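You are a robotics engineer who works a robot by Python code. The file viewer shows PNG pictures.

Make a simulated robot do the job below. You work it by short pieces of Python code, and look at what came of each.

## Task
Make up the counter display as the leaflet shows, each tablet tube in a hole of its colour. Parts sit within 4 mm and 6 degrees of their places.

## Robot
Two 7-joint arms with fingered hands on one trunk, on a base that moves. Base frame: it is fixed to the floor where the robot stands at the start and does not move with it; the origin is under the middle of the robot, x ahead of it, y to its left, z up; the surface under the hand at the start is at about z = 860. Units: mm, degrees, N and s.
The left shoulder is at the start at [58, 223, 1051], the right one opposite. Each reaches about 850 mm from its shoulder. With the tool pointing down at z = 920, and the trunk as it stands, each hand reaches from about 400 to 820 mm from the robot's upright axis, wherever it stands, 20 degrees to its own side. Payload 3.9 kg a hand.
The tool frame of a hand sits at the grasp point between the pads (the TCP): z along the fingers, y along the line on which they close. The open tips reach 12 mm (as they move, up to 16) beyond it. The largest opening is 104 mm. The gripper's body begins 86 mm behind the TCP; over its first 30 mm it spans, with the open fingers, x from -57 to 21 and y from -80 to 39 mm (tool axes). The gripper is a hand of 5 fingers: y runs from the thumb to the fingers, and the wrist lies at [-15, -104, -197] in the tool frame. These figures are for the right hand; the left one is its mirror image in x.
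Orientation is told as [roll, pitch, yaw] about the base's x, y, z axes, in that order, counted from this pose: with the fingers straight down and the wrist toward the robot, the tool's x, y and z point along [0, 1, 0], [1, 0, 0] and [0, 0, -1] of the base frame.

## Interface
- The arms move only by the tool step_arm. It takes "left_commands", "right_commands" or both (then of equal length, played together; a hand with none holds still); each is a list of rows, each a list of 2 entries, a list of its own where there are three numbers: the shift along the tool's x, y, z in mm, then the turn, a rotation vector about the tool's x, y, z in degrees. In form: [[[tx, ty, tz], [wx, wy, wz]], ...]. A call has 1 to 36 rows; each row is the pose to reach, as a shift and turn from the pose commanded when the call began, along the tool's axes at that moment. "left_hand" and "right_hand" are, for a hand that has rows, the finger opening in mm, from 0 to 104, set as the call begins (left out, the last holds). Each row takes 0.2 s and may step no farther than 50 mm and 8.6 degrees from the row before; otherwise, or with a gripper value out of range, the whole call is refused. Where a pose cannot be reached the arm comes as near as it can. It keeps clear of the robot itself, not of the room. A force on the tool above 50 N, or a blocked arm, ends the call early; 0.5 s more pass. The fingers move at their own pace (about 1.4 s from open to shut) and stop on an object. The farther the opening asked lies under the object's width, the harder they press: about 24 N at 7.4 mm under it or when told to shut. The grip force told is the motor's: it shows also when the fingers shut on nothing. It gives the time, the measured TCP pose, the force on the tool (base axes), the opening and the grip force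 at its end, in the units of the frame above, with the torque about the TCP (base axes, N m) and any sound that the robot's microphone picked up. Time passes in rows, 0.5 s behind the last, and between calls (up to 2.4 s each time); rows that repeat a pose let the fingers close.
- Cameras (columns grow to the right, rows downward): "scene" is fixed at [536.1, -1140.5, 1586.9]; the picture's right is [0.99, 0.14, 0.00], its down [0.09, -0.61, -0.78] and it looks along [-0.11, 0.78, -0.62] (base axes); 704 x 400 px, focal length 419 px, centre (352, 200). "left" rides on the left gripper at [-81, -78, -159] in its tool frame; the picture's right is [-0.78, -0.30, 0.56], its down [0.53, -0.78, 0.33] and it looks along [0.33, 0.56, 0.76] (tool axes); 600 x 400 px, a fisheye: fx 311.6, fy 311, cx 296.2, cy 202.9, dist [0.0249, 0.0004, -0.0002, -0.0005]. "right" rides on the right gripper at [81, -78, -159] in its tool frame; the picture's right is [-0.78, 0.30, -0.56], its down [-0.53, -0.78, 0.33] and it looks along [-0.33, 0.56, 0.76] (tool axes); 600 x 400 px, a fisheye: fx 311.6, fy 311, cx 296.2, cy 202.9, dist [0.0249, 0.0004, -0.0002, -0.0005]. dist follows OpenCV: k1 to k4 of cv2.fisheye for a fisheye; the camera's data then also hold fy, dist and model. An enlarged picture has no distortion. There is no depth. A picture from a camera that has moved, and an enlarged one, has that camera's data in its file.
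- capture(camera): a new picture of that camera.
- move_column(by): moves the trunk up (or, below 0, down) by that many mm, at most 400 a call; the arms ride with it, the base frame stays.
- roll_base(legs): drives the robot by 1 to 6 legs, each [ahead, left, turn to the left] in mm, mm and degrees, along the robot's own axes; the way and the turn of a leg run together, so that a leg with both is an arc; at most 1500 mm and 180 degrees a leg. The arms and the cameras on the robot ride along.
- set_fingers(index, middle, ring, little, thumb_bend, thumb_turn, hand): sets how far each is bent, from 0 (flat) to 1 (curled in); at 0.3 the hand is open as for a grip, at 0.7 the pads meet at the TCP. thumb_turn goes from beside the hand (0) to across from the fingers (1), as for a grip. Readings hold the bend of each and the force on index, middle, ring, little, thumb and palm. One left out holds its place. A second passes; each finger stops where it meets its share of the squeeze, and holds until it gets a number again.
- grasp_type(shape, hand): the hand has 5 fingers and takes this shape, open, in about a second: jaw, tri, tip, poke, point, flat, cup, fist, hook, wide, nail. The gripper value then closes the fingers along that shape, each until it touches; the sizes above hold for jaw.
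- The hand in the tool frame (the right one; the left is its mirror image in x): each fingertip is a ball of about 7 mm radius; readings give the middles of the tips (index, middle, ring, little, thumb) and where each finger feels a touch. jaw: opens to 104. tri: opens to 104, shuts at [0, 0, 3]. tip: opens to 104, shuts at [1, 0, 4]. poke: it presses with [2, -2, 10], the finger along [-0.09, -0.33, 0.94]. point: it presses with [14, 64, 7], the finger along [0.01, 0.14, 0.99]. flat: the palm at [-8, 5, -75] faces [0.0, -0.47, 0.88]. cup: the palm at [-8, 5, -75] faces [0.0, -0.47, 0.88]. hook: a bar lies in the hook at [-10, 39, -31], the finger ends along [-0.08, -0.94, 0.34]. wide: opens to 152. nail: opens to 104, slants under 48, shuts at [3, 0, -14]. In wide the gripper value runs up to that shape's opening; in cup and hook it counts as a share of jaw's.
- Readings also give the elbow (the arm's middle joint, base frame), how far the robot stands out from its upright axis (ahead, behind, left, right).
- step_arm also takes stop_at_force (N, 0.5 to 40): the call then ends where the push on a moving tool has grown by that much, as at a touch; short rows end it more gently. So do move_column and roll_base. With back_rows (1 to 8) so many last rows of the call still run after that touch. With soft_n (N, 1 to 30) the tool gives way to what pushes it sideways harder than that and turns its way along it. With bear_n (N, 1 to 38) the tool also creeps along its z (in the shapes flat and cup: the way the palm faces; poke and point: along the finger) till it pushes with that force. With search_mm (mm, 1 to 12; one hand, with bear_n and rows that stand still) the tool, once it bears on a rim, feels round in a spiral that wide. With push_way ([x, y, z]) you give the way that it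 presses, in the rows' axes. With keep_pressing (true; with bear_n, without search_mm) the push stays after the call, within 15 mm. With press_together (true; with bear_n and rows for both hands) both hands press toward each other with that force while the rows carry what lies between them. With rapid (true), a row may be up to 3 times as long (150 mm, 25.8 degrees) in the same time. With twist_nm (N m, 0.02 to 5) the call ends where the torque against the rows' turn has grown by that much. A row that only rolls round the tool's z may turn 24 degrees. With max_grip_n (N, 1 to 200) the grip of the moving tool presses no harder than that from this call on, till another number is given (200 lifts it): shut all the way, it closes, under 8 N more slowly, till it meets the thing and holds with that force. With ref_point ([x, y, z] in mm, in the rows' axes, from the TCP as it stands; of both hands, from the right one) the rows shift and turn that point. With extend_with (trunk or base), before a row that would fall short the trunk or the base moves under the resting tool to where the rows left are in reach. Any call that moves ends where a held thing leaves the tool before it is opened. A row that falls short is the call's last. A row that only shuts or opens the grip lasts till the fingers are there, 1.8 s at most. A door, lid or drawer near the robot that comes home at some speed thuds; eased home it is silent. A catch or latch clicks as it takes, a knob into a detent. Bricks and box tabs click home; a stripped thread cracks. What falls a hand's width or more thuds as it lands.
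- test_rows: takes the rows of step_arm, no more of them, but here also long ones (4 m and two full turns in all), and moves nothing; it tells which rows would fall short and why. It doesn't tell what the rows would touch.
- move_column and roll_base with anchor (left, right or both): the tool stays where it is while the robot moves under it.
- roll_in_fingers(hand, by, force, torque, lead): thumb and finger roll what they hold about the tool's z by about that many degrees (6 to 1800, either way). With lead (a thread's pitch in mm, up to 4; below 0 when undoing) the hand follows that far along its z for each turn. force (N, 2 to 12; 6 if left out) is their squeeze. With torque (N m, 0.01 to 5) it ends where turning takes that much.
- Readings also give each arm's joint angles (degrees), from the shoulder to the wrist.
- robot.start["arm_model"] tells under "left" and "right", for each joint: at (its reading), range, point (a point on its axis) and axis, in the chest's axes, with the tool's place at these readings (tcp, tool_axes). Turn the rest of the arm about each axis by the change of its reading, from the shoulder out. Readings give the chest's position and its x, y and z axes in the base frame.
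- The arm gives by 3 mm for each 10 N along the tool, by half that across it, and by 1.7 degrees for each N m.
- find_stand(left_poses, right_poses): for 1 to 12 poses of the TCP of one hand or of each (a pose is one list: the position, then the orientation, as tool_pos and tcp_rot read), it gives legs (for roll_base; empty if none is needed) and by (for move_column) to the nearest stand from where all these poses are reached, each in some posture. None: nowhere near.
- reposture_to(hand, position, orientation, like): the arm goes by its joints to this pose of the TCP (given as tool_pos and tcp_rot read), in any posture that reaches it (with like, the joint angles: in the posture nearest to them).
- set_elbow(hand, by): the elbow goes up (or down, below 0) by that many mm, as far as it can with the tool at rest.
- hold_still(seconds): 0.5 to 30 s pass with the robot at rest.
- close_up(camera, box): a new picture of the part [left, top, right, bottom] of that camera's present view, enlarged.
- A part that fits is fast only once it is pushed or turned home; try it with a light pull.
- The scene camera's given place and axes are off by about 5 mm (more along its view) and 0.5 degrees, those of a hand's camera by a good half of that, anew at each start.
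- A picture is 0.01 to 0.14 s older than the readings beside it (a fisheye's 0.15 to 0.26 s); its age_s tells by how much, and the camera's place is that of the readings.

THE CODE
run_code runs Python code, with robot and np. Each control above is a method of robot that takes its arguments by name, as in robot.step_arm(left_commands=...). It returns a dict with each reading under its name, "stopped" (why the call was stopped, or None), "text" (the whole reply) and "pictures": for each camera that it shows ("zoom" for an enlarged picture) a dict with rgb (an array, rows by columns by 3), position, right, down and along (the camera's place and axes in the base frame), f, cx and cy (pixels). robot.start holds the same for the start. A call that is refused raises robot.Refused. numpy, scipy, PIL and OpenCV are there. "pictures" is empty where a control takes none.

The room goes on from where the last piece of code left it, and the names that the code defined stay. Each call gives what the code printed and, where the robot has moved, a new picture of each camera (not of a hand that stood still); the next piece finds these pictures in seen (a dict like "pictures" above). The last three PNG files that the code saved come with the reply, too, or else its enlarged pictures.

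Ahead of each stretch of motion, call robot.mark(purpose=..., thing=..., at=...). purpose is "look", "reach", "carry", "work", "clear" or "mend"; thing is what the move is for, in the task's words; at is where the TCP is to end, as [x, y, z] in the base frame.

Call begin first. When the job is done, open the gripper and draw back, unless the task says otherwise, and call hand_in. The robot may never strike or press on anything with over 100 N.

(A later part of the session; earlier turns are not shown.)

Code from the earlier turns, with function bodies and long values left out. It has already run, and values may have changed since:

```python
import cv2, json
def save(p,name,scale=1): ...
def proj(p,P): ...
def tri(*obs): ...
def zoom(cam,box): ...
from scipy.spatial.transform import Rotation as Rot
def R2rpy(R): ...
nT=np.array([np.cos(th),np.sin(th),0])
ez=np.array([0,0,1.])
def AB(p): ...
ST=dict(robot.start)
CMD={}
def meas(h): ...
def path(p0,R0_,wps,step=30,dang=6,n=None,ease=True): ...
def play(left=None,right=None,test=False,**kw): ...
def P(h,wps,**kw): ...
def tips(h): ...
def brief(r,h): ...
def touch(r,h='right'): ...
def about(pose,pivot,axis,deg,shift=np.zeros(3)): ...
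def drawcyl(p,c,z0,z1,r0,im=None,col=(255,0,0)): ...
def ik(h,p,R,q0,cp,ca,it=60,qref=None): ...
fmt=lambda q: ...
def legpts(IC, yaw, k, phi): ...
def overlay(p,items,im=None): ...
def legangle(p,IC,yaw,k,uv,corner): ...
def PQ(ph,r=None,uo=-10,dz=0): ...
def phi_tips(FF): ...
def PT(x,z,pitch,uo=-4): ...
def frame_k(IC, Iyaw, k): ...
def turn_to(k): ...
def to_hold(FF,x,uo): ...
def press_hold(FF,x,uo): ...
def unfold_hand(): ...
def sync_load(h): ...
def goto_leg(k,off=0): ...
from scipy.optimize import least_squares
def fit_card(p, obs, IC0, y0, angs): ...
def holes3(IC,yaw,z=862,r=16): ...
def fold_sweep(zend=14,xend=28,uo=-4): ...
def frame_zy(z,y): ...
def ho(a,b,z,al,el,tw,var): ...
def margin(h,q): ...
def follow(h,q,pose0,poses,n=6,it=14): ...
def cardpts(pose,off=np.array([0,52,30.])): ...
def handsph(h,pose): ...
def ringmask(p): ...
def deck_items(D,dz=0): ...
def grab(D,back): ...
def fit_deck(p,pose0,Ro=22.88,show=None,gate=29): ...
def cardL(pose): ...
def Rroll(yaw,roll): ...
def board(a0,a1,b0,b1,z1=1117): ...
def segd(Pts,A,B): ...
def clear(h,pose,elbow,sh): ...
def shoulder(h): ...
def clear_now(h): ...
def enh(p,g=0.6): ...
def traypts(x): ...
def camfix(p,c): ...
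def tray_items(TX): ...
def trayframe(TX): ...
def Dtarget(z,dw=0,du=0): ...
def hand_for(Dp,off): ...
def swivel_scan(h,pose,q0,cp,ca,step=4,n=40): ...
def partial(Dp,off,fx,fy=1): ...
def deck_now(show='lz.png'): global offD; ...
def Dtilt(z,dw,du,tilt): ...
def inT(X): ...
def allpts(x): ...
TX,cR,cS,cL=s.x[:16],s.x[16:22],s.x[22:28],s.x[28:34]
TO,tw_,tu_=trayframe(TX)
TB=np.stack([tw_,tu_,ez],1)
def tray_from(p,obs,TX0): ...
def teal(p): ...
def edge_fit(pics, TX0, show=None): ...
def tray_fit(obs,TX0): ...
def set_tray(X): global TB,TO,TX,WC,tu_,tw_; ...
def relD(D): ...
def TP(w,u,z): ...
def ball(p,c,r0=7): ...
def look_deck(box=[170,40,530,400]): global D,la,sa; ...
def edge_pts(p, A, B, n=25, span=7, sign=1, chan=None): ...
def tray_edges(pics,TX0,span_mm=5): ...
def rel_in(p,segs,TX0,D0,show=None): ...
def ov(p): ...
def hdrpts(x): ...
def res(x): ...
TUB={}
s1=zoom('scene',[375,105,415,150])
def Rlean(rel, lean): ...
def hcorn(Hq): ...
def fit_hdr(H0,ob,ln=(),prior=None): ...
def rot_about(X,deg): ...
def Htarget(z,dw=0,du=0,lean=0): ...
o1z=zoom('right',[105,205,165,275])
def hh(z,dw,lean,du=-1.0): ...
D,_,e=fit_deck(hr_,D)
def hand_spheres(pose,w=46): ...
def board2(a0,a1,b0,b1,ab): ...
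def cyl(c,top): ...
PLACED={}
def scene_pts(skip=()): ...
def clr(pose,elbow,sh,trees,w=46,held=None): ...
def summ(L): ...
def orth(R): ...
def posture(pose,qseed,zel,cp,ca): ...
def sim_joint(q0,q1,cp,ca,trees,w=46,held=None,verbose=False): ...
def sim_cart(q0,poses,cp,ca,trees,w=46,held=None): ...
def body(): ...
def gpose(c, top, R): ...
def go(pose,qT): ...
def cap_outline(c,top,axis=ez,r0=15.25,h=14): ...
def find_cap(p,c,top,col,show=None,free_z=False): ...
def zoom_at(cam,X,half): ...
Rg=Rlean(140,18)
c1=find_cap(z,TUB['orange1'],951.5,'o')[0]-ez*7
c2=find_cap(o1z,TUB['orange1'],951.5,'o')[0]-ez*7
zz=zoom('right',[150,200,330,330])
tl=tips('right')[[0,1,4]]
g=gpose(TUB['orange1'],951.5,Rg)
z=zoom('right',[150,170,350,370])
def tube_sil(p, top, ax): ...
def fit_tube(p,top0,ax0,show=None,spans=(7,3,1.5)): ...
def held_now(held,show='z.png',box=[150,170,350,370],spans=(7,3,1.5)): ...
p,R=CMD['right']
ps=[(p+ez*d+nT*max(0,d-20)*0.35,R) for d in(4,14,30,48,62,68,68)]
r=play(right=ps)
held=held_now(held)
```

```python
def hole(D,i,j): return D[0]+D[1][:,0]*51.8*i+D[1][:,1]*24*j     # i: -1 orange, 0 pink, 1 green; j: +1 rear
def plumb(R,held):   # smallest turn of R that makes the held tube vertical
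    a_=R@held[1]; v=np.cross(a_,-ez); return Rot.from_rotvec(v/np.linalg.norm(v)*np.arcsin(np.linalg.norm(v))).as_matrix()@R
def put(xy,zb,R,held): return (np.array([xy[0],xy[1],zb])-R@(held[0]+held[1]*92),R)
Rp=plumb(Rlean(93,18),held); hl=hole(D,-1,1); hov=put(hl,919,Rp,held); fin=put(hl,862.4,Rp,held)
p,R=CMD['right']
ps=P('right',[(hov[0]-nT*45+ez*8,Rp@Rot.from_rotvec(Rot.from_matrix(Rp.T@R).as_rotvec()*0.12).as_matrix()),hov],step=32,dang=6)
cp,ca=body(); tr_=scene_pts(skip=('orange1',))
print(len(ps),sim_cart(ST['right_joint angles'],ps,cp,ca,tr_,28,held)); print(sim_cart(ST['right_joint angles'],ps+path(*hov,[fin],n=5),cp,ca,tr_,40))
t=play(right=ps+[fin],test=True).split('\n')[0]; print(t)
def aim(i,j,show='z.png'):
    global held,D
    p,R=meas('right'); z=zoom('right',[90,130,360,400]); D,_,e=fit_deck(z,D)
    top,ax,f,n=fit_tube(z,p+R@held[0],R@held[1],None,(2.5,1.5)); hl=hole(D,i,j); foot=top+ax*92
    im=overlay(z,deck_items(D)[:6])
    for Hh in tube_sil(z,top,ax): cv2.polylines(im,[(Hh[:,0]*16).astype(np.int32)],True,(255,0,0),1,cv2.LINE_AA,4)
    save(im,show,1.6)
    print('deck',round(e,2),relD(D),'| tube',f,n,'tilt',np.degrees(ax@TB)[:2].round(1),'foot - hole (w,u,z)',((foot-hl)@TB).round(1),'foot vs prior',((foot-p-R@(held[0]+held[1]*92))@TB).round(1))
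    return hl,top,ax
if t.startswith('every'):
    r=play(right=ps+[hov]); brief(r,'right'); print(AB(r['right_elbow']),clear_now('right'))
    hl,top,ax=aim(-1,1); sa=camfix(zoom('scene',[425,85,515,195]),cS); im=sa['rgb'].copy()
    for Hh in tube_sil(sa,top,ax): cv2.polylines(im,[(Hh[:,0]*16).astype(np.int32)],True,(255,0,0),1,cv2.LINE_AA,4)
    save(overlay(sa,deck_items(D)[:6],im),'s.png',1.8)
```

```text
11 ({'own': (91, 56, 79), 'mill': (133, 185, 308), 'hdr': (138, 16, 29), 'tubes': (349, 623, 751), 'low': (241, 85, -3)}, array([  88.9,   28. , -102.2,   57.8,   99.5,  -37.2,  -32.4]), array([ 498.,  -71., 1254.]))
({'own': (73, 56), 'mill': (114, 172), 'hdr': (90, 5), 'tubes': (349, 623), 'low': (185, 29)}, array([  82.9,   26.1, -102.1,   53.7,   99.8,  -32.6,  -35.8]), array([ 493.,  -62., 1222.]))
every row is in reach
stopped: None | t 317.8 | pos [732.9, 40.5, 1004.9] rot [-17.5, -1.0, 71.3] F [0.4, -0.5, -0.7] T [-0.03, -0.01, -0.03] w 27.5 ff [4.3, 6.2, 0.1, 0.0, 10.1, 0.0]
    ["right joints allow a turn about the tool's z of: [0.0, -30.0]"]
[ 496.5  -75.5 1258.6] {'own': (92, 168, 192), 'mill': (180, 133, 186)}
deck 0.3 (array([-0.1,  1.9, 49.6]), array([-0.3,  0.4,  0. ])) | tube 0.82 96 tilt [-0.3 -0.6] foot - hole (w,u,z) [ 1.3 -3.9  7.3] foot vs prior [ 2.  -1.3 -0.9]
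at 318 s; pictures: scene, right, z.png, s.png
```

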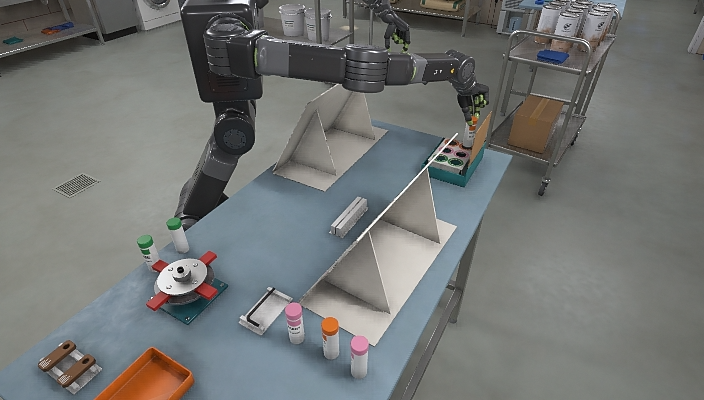

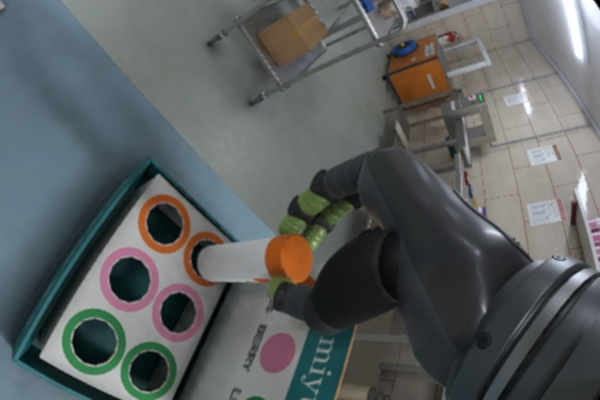

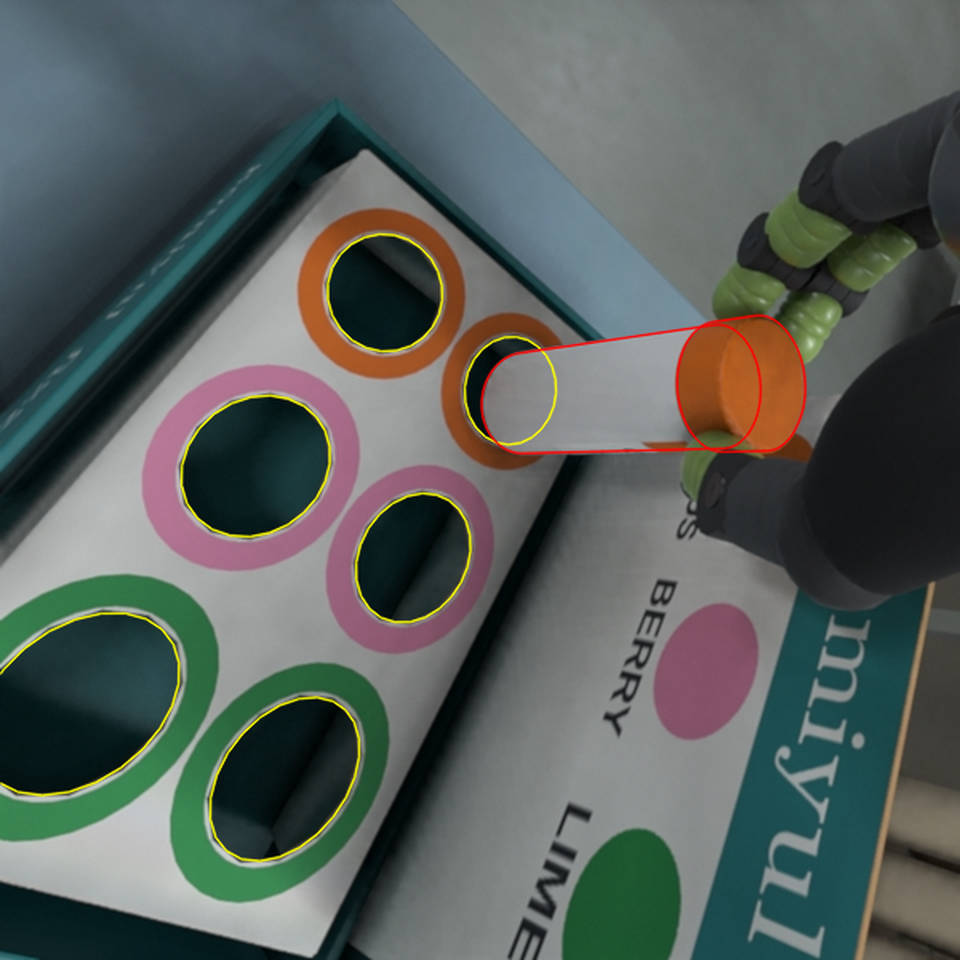

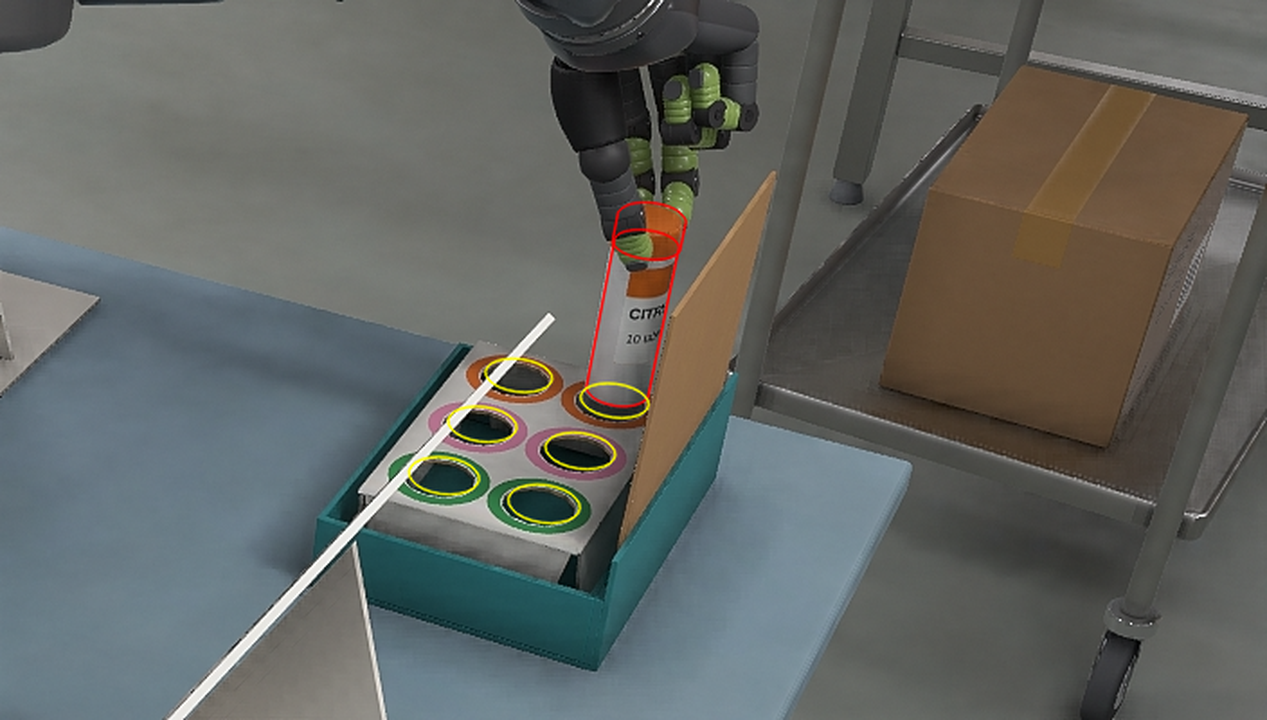

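```python
p,R=CMD['right']; d=hl-(top+ax*92); d[2]=-3.0
r=play(right=[(p+d*0.6,R),(p+d,R),(p+d,R)]); brief(r,'right')
hl,top,ax=aim(-1,1)
```

```text
stopped: None | t 318.7 | pos [733.1, 44.7, 1003.3] rot [-17.5, -1.0, 71.3] F [0.4, 0.0, -0.2] T [-0.05, 0.0, 0.0] w 24.7 ff [3.8, 5.7, 0.0, 0.0, 9.9, 0.0]
    ["right joints allow a turn about the tool's z of: [0.0, -30.0]"]
deck 0.3 (array([-0.9,  2. , 50.4]), array([-0.5,  0.4,  0.1])) | tube 0.83 86 tilt [-1.6  0.3] foot - hole (w,u,z) [-1.5  0.7  6. ] foot vs prior [-0.3 -0.4  0.2]
at 319 s; pictures: scene, right, z.png
```

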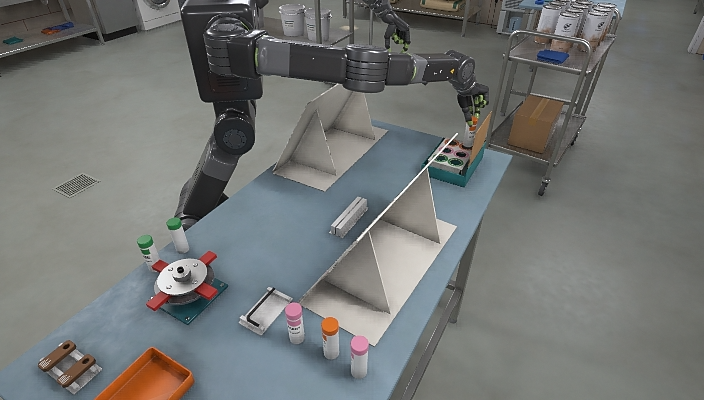

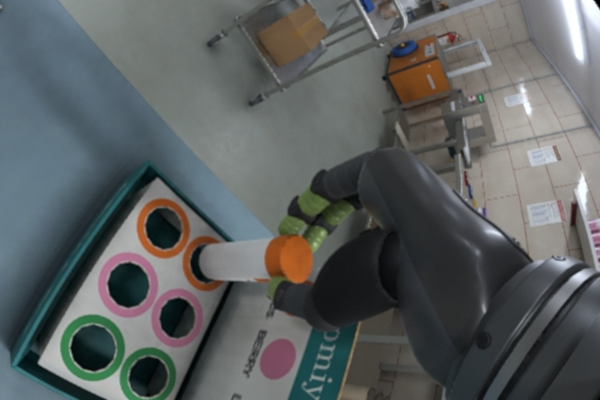

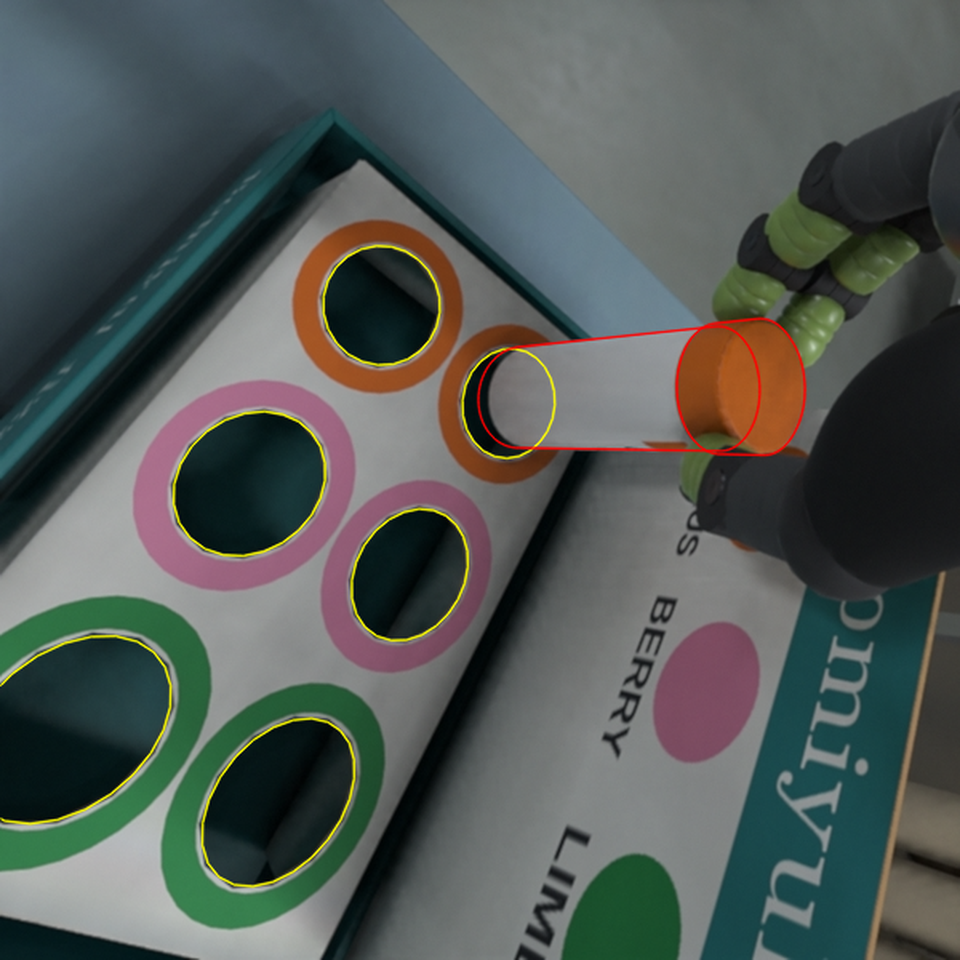

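```python
def aim(i,j,show='z.png',push=0):
    global held,D
    p,R=meas('right'); z=zoom('right',[90,130,360,400]); D,_,e=fit_deck(z,D); best=None
    for dx in(0,-2.5,-5):
        a0=held[1]+np.array([dx/92,0,0]); a0/=np.linalg.norm(a0)
        x=fit_tube(z,p+R@held[0],R@a0,None,(2.5,1.5,1.0))
        if best is None or x[2]*x[3]>best[2]*best[3]: best=x
    top,ax,f,n=best; hl=hole(D,i,j); foot=top+ax*92
    im=overlay(z,deck_items(D)[:6])
    for Hh in tube_sil(z,top,ax): cv2.polylines(im,[(Hh[:,0]*16).astype(np.int32)],True,(255,0,0),1,cv2.LINE_AA,4)
    u,v=proj(z,foot+ez*25).astype(int); im=im[max(0,v-130):v+130,max(0,u-150):u+220]; save(im,show,3)
    print('deck',round(e,2),relD(D),'| tube',f,n,'tilt',np.degrees(ax@TB)[:2].round(1),'foot - hole (w,u,z)',((foot-hl)@TB).round(1),'foot vs prior',((foot-p-R@(held[0]+held[1]*92))@TB).round(1))
    held=((top-p)@R,ax@R)
    return hl,top,ax
hl,top,ax=aim(-1,1)
sa=camfix(zoom('scene',[455,125,483,153]),cS); im=sa['rgb'].copy()
for Hh in tube_sil(sa,top,ax): cv2.polylines(im,[(Hh[:,0]*16).astype(np.int32)],True,(255,0,0),1,cv2.LINE_AA,4)
save(overlay(sa,deck_items(D)[:6],im),'s.png',1.5)
```

```text
deck 0.29 (array([-0.8,  2. , 50.4]), array([-0.4,  0.4,  0.1])) | tube 0.84 95 tilt [0.  1.3] foot - hole (w,u,z) [1.4 2.9 5.2] foot vs prior [ 2.7  1.7 -0.6]
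at 319 s; pictures: z.png, s.png
```

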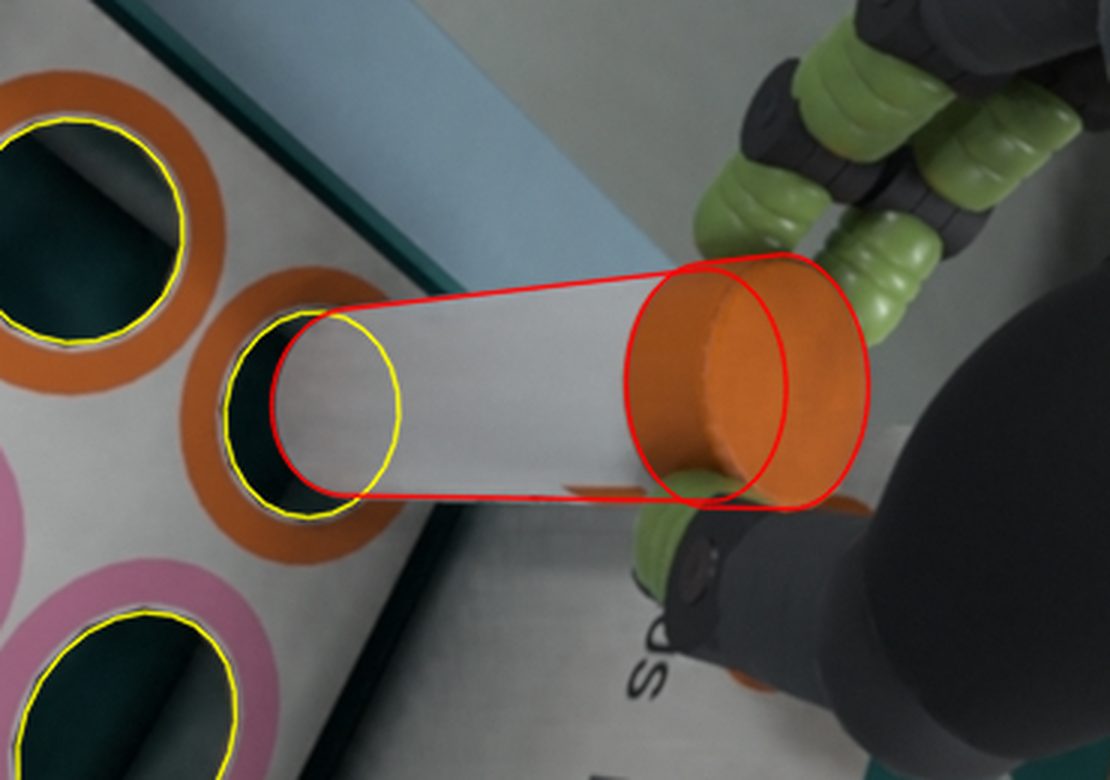

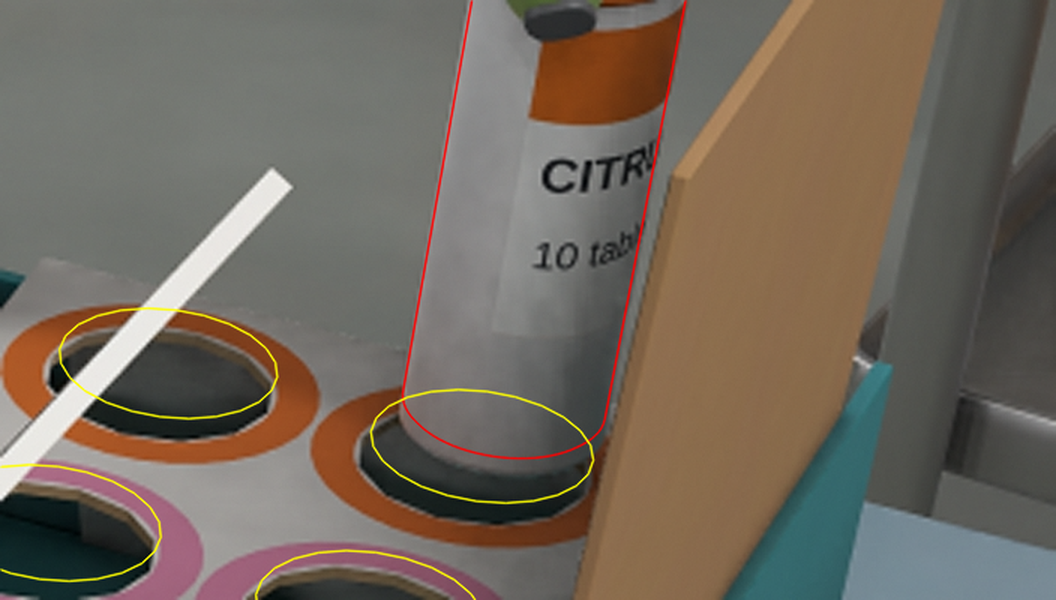

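```python
p,R=CMD['right']; p0=p-tw_*1.8-tu_*2.5
r=play(right=[(p0-ez*d,R) for d in(1,4,8,12,16)],stop_at_force=1.5); brief(r,'right')
hl,top,ax=aim(-1,1)
```

```text
stopped: None | t 320.4 | pos [729.9, 43.0, 987.2] rot [-17.5, -0.9, 71.3] F [0.0, -0.1, -0.7] T [-0.03, 0.02, -0.01] w 25.0 ff [3.4, 6.4, 0.0, 0.1, 9.9, 0.1]
    ["right joints allow a turn about the tool's z of: [0.0, -30.0]"]
deck 0.29 (array([-0.5, -0. , 50.1]), array([-0.3,  0.5,  0.1])) | tube 0.87 76 tilt [1.8 1.1] foot - hole (w,u,z) [  4.7   3.  -13.9] foot vs prior [ 5.9  1.  -3.2]
at 320 s; pictures: scene, right, z.png
```

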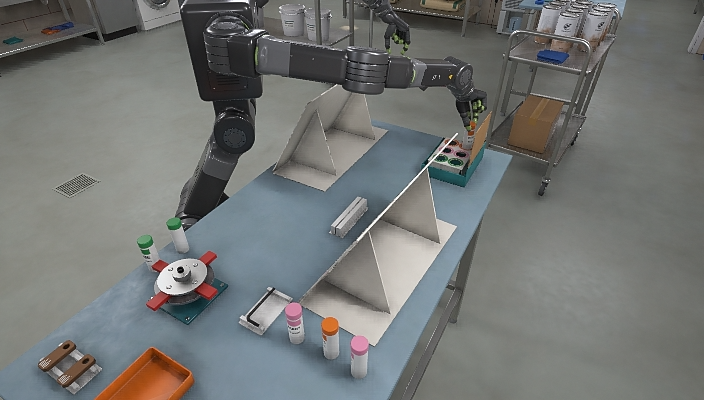

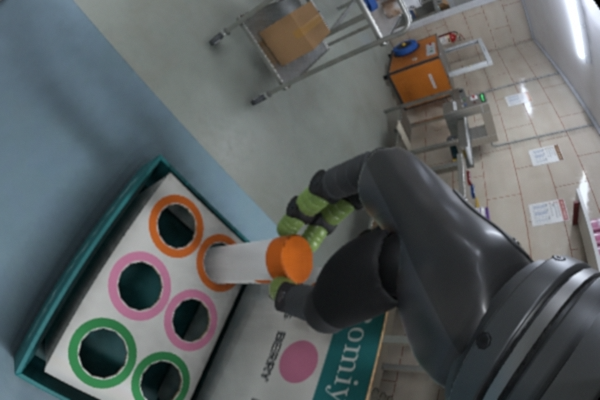

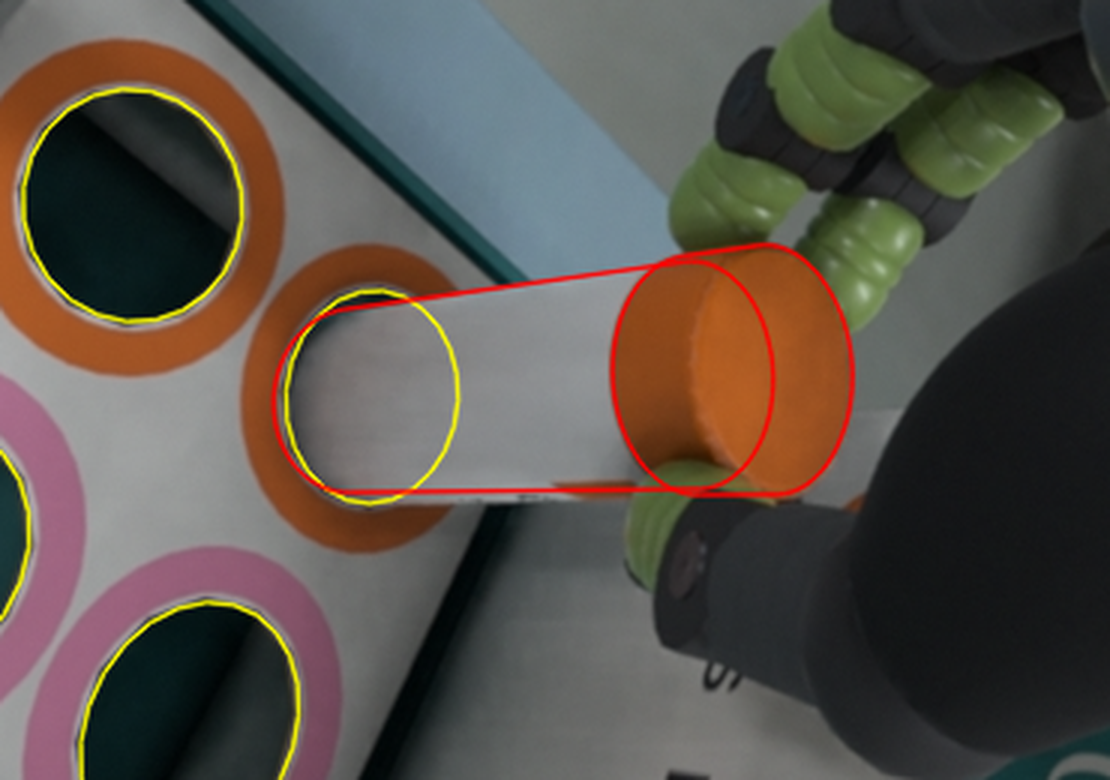

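```python
print('cap - hole',((top-hl)@TB).round(1))
sa=camfix(zoom('scene',[450,85,510,160]),cS); im=sa['rgb'].copy()
C,rad=hand_spheres(meas('right'),27)
axis=[(np.array([hl+ez*z for z in(-2,100)]),(0,255,0)),(np.array([TP(67.6,55,z) for z in(900,1032)]),(255,255,0))]
save(overlay(sa,axis+[(ball(sa,c,r0),(255,0,0)) for c,r0 in zip(C[14:18],rad[14:18])]),'s.png',2)
print('little finger w',(inT(C[14:18])[:,0]+rad[14:18]).round(1))
```

```text
cap - hole [ 1.8  1.2 78.1]
little finger w [59.4 53.3 53.5 49.6]
at 320 s; pictures: s.png
```

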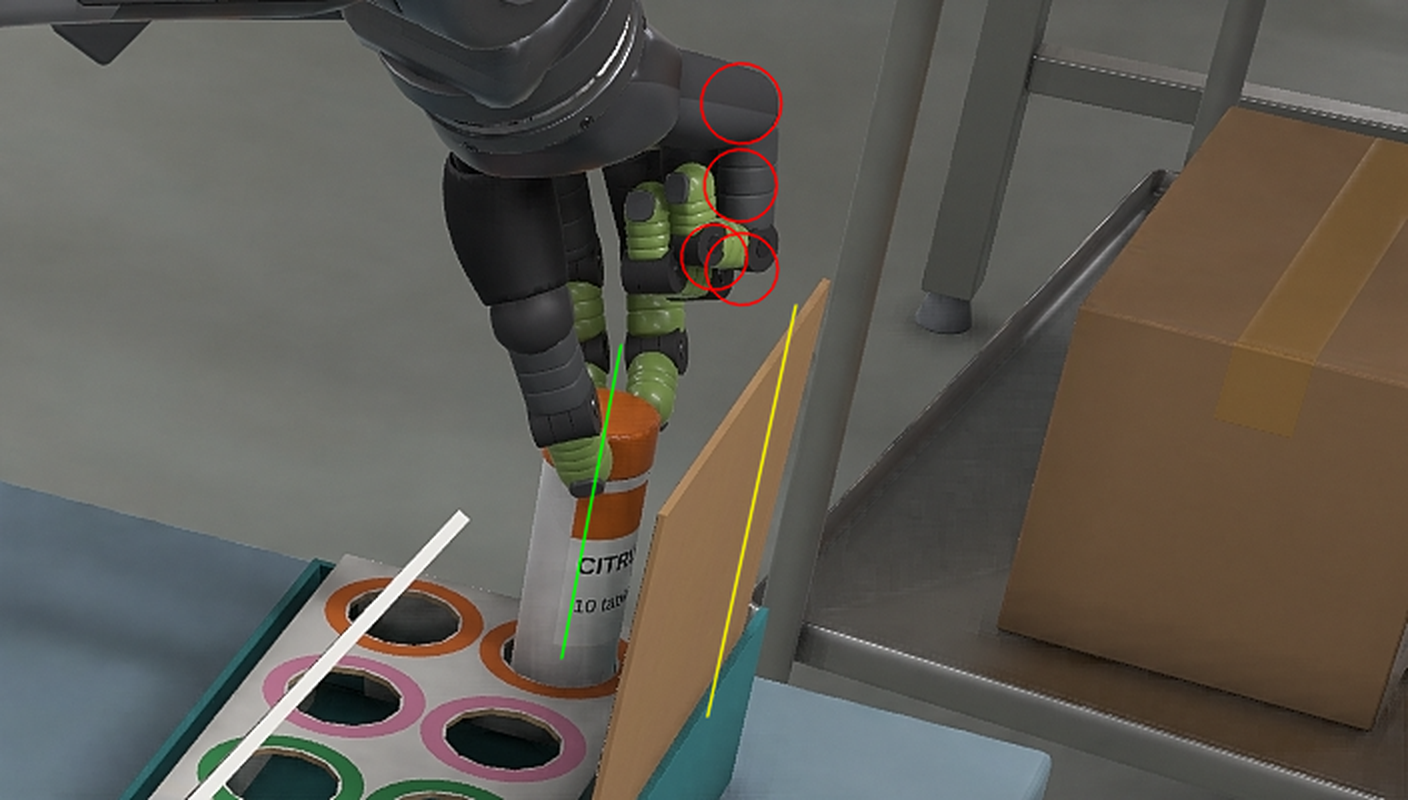

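```python
p,R=CMD['right']
ps=[about((p,R),p,tu_,2*min(1,d/20),-ez*d) for d in(5,12,20,27)]
r=play(right=ps); brief(r,'right'); p,R=CMD['right']
r=play(right=[(p-ez*d,R) for d in(4,8,11,13.5)],stop_at_force=2); brief(r,'right'); touch(r); print(AB(r['right_elbow']),clear_now('right'))
sa=camfix(zoom('scene',[425,100,515,195]),cS); save(overlay(sa,axis+tray_items(TX)[:1]),'s.png',2)
z=zoom('right',[130,150,380,400]); save(z,'z.png',1.4)
```

```text
stopped: None | t 321.6 | pos [729.8, 42.9, 960.9] rot [-15.5, -1.1, 71.4] F [0.2, 0.0, -0.8] T [0.02, 0.02, 0.04] w 25.5 ff [4.4, 6.0, 0.1, 0.1, 9.7, 0.1]
    ["right joints allow a turn about the tool's z of: [0.0, -30.0]"]
stopped: stopped in row 4 (right hand): the force on the tool changed by as much as was asked; the commanded pose now lies on the row's line, as far along as the tool got | t 322.9 | pos [729.6, 42.5, 950.2] rot [-15.5, -1.1, 71.4] F [0.2, -0.9, 1.2] T [0.02, 0.0, 0.0] w 26.1 ff [4.5, 6.1, 0.0, 0.1, 10.0, 0.0]
    ["right joints allow a turn about the tool's z of: [0.0, -30.0]", "stopped in row 4 (right hand): the force on the tool changed by as much as was asked; the commanded pose now lies on the row's line, as far along as the tool got"]
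   touch [[6.0, 15.5, 4.1], [-7.7, 15.7, 3.1], None, None, [0.5, -14.3, 2.7]] 
   tips [[7.7, 19.9, 3.8], [-10.4, 19.0, 2.9], [-25.2, -5.2, -65.5], [-36.9, -6.8, -71.2], [0.7, -20.3, 3.1]] grip 11.6 bend [0.61, 0.61, 1.0, 1.0, 0.6, 1.0]
[ 495.2  -65.6 1222.5] {'own': (74, 145, 196), 'mill': (161, 112, 173)}
at 323 s; pictures: scene, right, s.png, z.png
```

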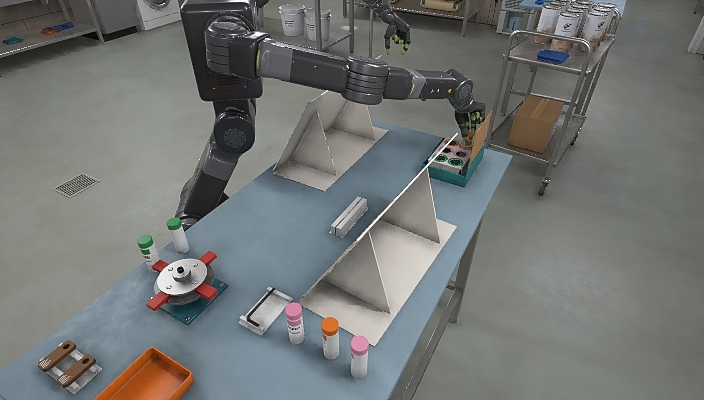

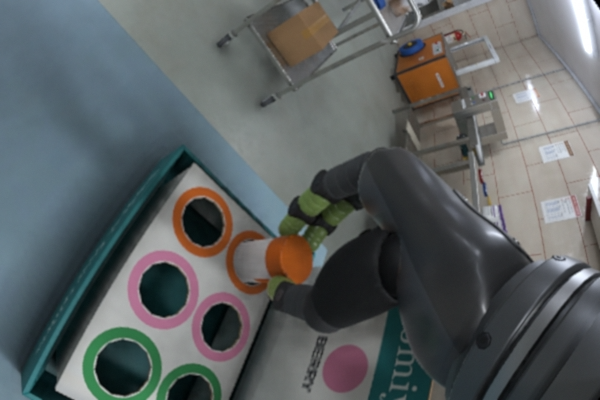

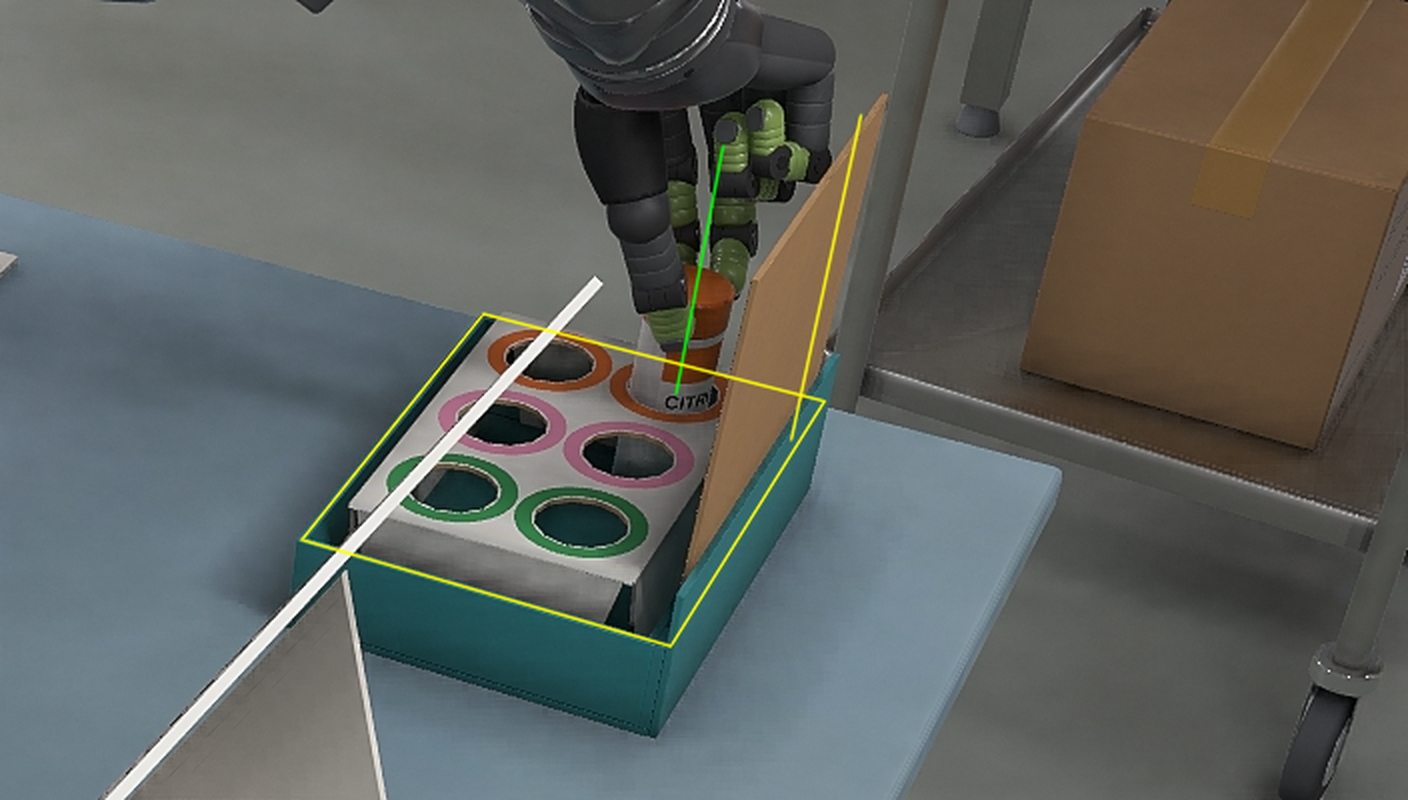

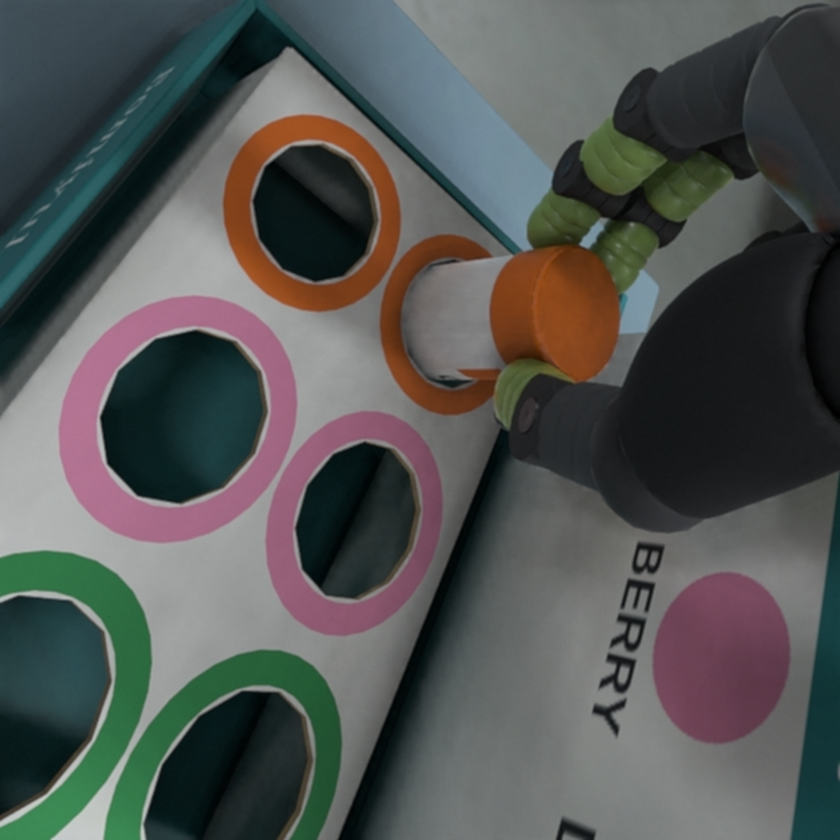

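```python
import inspect
s=robot.capture(camera='scene')['pictures']['scene']; r=robot.capture(camera='right')['pictures']['right']
save(s['rgb'],'s.png',2); save(r['rgb'],'r.png',2)
print({k:v for k,v in ST.items() if k.startswith('right') or k.startswith('base') or k.startswith('chest')})
print(CMD['right'][0], R2rpy(CMD['right'][1]))
print(TUB)
```

```text
{'right_tool_pos': [729.6, 42.5, 950.2], 'right_tcp_rot': [-15.5, -1.1, 71.4], 'right_wrist_force': [0.2, -0.9, 1.2], 'right_ft_torque': [0.02, 0.0, 0.0], 'right_width': 26.1, 'right_finger_force': 11.6, 'right_shape': 'tri', 'right_bend': [0.61, 0.61, 1.0, 1.0, 0.6, 1.0], 'right_finger forces': [4.5, 6.1, 0.0, 0.1, 10.0, 0.0], 'right_fingertips': [[7.7, 19.9, 3.8], [-10.4, 19.0, 2.9], [-25.2, -5.2, -65.5], [-36.9, -6.8, -71.2], [0.7, -20.3, 3.1]], 'right_joint angles': [82.4, 26.2, -100.6, 53.3, 101.5, -34.4, -37.0], 'right_elbow': [436.3, -243.3, 1222.5], 'chest position': [9.0, -6.3, 1268.7], 'chest axes': [[0.954, 0.2997, -0.0033], [-0.2997, 0.954, -0.0004], [0.0031, 0.0014, 1.0]], "right joints allow a turn about the tool's z of": [0.0, -30.0], 'right_touch': [[6.0, 15.5, 4.1], [-7.7, 15.7, 3.1], None, None, [0.5, -14.3, 2.7]], 'right_mean force': [0.24, 0.18, 0.11]}
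[729.6  42.5 950.2] [-15.5  -1.1  71.4]
{'pink1': array([ 360.6, -673.9,  951.5]), 'orange2': array([ 433.1, -695.6,  951.5]), 'pink2': array([ 490.8, -727.4,  951.5]), 'green1': array([  20.7, -469.3,  951.5]), 'green2': array([ -14.2, -535.5,  951.5]), 'orange1': array([496.5, 142. , 951.5])}
at 323 s; pictures: s.png, r.png
```

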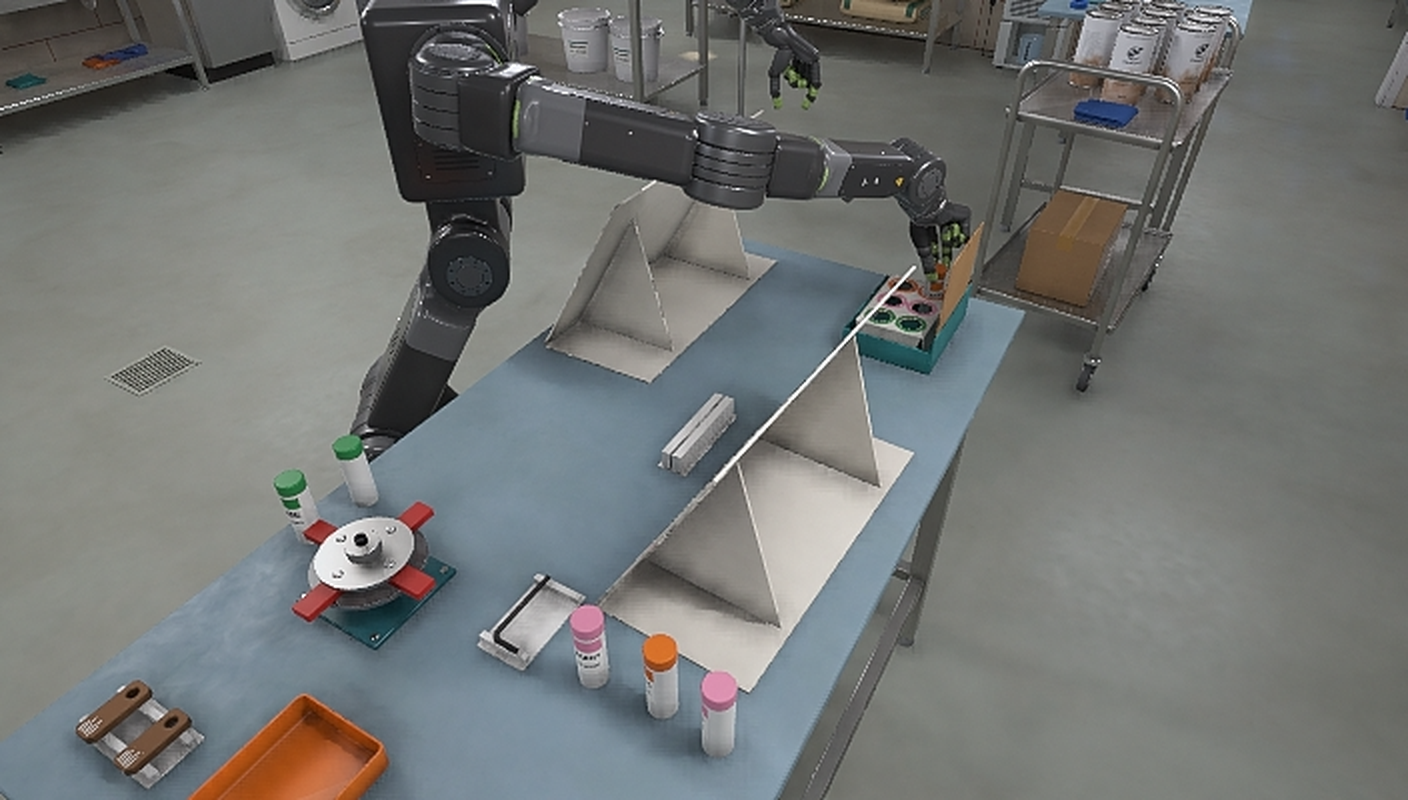

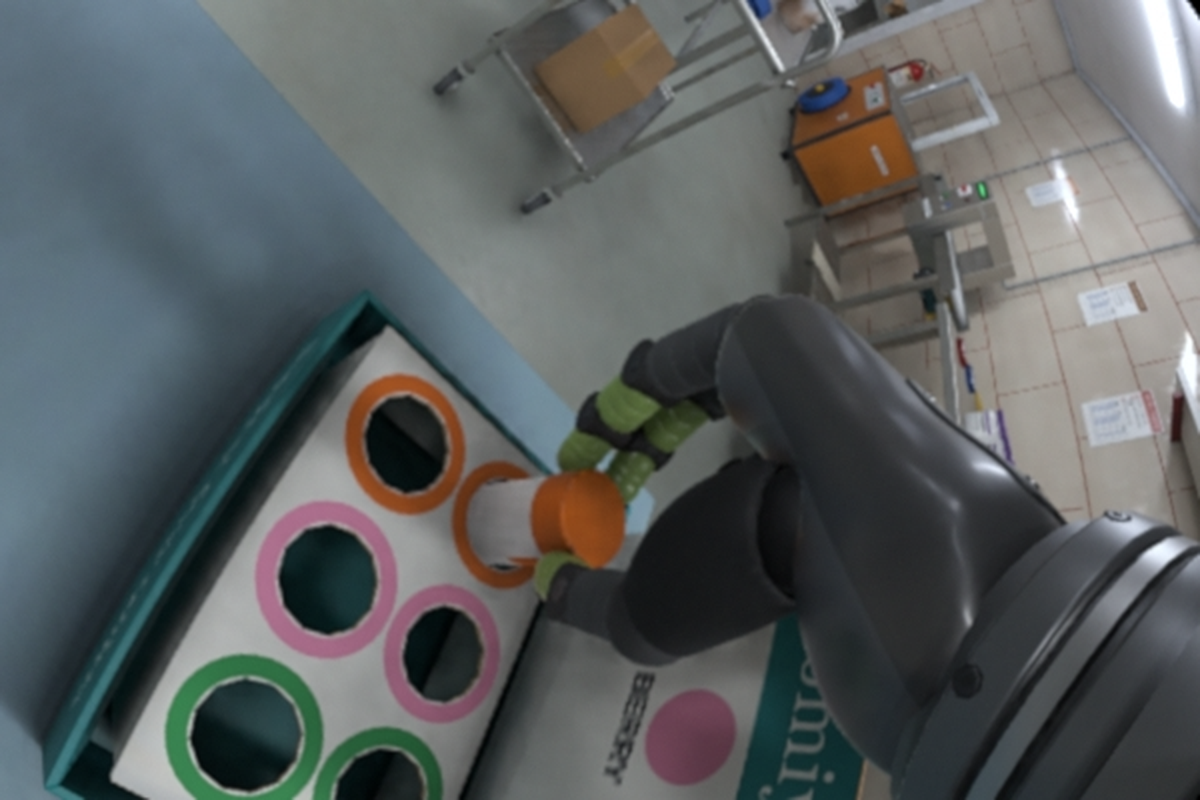

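```python
print(robot.start['arm_model']['right'])
print(shoulder('right'),AB(shoulder('right')))
```

```text
{'at': [123.56, 43.3, -62.68, 118.22, 90.07, -110.54, 72.74], 'range': [[-66.0, 170.0], [-23.0, 147.0], [-147.0, 147.0], [2.0, 144.0], [-164.0, 164.0], [-115.0, 115.0], [-172.0, 172.0]], 'point': [[38.0, -153.8, 0.4], [38.0, -223.3, 0.3], [97.5, -290.7, 40.0], [241.5, -435.0, 146.9], [248.3, -354.5, 203.7], [235.2, -170.7, 294.9], [275.3, -170.7, 257.3]], 'axis': [[0.0, -1.0, -0.0002], [0.5544, 0.0002, -0.8322], [0.6057, -0.6859, 0.4034], [-0.7545, -0.3342, 0.5648], [-0.0638, 0.8939, 0.4436], [0.6541, -0.2983, 0.6951], [0.7282, -0.0003, -0.6853]], 'slides': [False, False, False, False, False, False, False], 'tcp': [371.5, -155.7, 118.2], 'tool_axes': [[0.0013, 1.0, 0.0009], [0.9856, -0.0015, 0.1691], [0.1691, 0.0007, -0.9856]]}
[ 112.1 -207.7 1268.7] [ 180.7 -151.8 1268.7]
at 323 s; pictures: none, as the robot has not moved
```

```python
def body_at(head):
    x,y,h=ST['robot x, y, heading']; Q=Rot.from_euler('z',head-h,degrees=True).as_matrix(); o=np.array([x,y,0])
    return Q@(np.array(ST['chest position'])-o)+o,(Q@np.array(ST['chest axes']).T).T
qnow=np.array(ST['right_joint angles'])
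PLACED['orange1']=hole(D,-1,1)
import time
t0=time.time()
for k,lean in(('pink1',18),('orange2',0),('pink2',0),('green1',18),('green2',18),('green1',0),('green2',0)):
    trees=scene_pts(skip=(k,))
    for head in(17.5,0,-20):
        cp,ca=body_at(head); out=[]
        for rel in(-90,-60,-30,0,30,60):
            g=gpose(TUB[k],951.5,Rlean(rel,lean))
            q,e,pts=ik('right',*g,qnow,cp,ca,it=60)
            if e>3: out.append(f'{rel}:x'); continue
            L=swivel_scan('right',g,q,cp,ca,step=6,n=12)
            best=max(L,key=lambda t:min(margin('right',t[0]),25)+0.1*min(min(min(v) for v in clr(g,t[1][3],t[1][1],trees).values()),40))
            c=clr(g,best[1][3],best[1][1],trees)
            out.append(f"{rel}:m{margin('right',best[0]):.0f} c{min(min(v) for v in c.values()):.0f}")
        print(k,lean,head,out)
print(time.time()-t0)
```

```text
pink1 18 17.5 ['-90:x', '-60:m34 c-18', '-30:m26 c14', '0:m25 c10', '30:m22 c6', '60:m22 c-0']
pink1 18 0 ['-90:m25 c-11', '-60:m28 c-18', '-30:m27 c14', '0:m29 c10', '30:m27 c6', '60:m26 c-0']
pink1 18 -20 ['-90:m24 c-11', '-60:m28 c-18', '-30:m28 c14', '0:m29 c10', '30:m32 c6', '60:m36 c-0']
orange2 0 17.5 ['-90:x', '-60:m31 c-19', '-30:m32 c1', '0:m26 c-1', '30:m27 c9', '60:m15 c22']
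orange2 0 0 ['-90:m29 c-17', '-60:m29 c-19', '-30:m26 c1', '0:m28 c-1', '30:m34 c9', '60:x']
orange2 0 -20 ['-90:m14 c-17', '-60:m26 c-19', '-30:m28 c1', '0:m36 c-1', '30:x', '60:x']
pink2 0 17.5 ['-90:x', '-60:m29 c-33', '-30:m29 c-14', '0:m26 c7', '30:m17 c20', '60:x']
pink2 0 0 ['-90:m8 c-25', '-60:m27 c-33', '-30:m29 c-14', '0:m39 c7', '30:x', '60:x']
pink2 0 -20 ['-90:x', '-60:x', '-30:x', '0:x', '30:x', '60:x']
green1 18 17.5 ['-90:x', '-60:x', '-30:x', '0:m5 c13', '30:x', '60:x']
green1 18 0 ['-90:x', '-60:x', '-30:x', '0:m0 c13', '30:m10 c25', '60:m20 c25']
green1 18 -20 ['-90:m5 c9', '-60:x', '-30:x', '0:x', '30:m6 c25', '60:m17 c25']
green2 18 17.5 ['-90:m10 c15', '-60:m1 c22', '-30:x', '0:x', '30:x', '60:x']
green2 18 0 ['-90:m7 c15', '-60:m2 c22', '-30:m4 c15', '0:m13 c15', '30:m25 c19', '60:m25 c9']
green2 18 -20 ['-90:m12 c15', '-60:m4 c22', '-30:m3 c15', '0:m9 c15', '30:m20 c19', '60:m17 c9']
green1 0 17.5 ['-90:x', '-60:x', '-30:x', '0:x', '30:x', '60:x']
green1 0 0 ['-90:x', '-60:x', '-30:m1 c11', '0:x', '30:m19 c23', '60:x']
green1 0 -20 ['-90:x', '-60:x', '-30:x', '0:m7 c11', '30:m17 c23', '60:m25 c21']
green2 0 17.5 ['-90:m9 c16', '-60:x', '-30:x', '0:x', '30:x', '60:x']
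green2 0 0 ['-90:m3 c16', '-60:m6 c27', '-30:x', '0:m25 c16', '30:m27 c17', '60:x']
green2 0 -20 ['-90:m4 c16', '-60:m4 c27', '-30:m10 c17', '0:m21 c16', '30:m19 c17', '60:m25 c11']
9.616667747497559
at 323 s; pictures: none, as the robot has not moved
```

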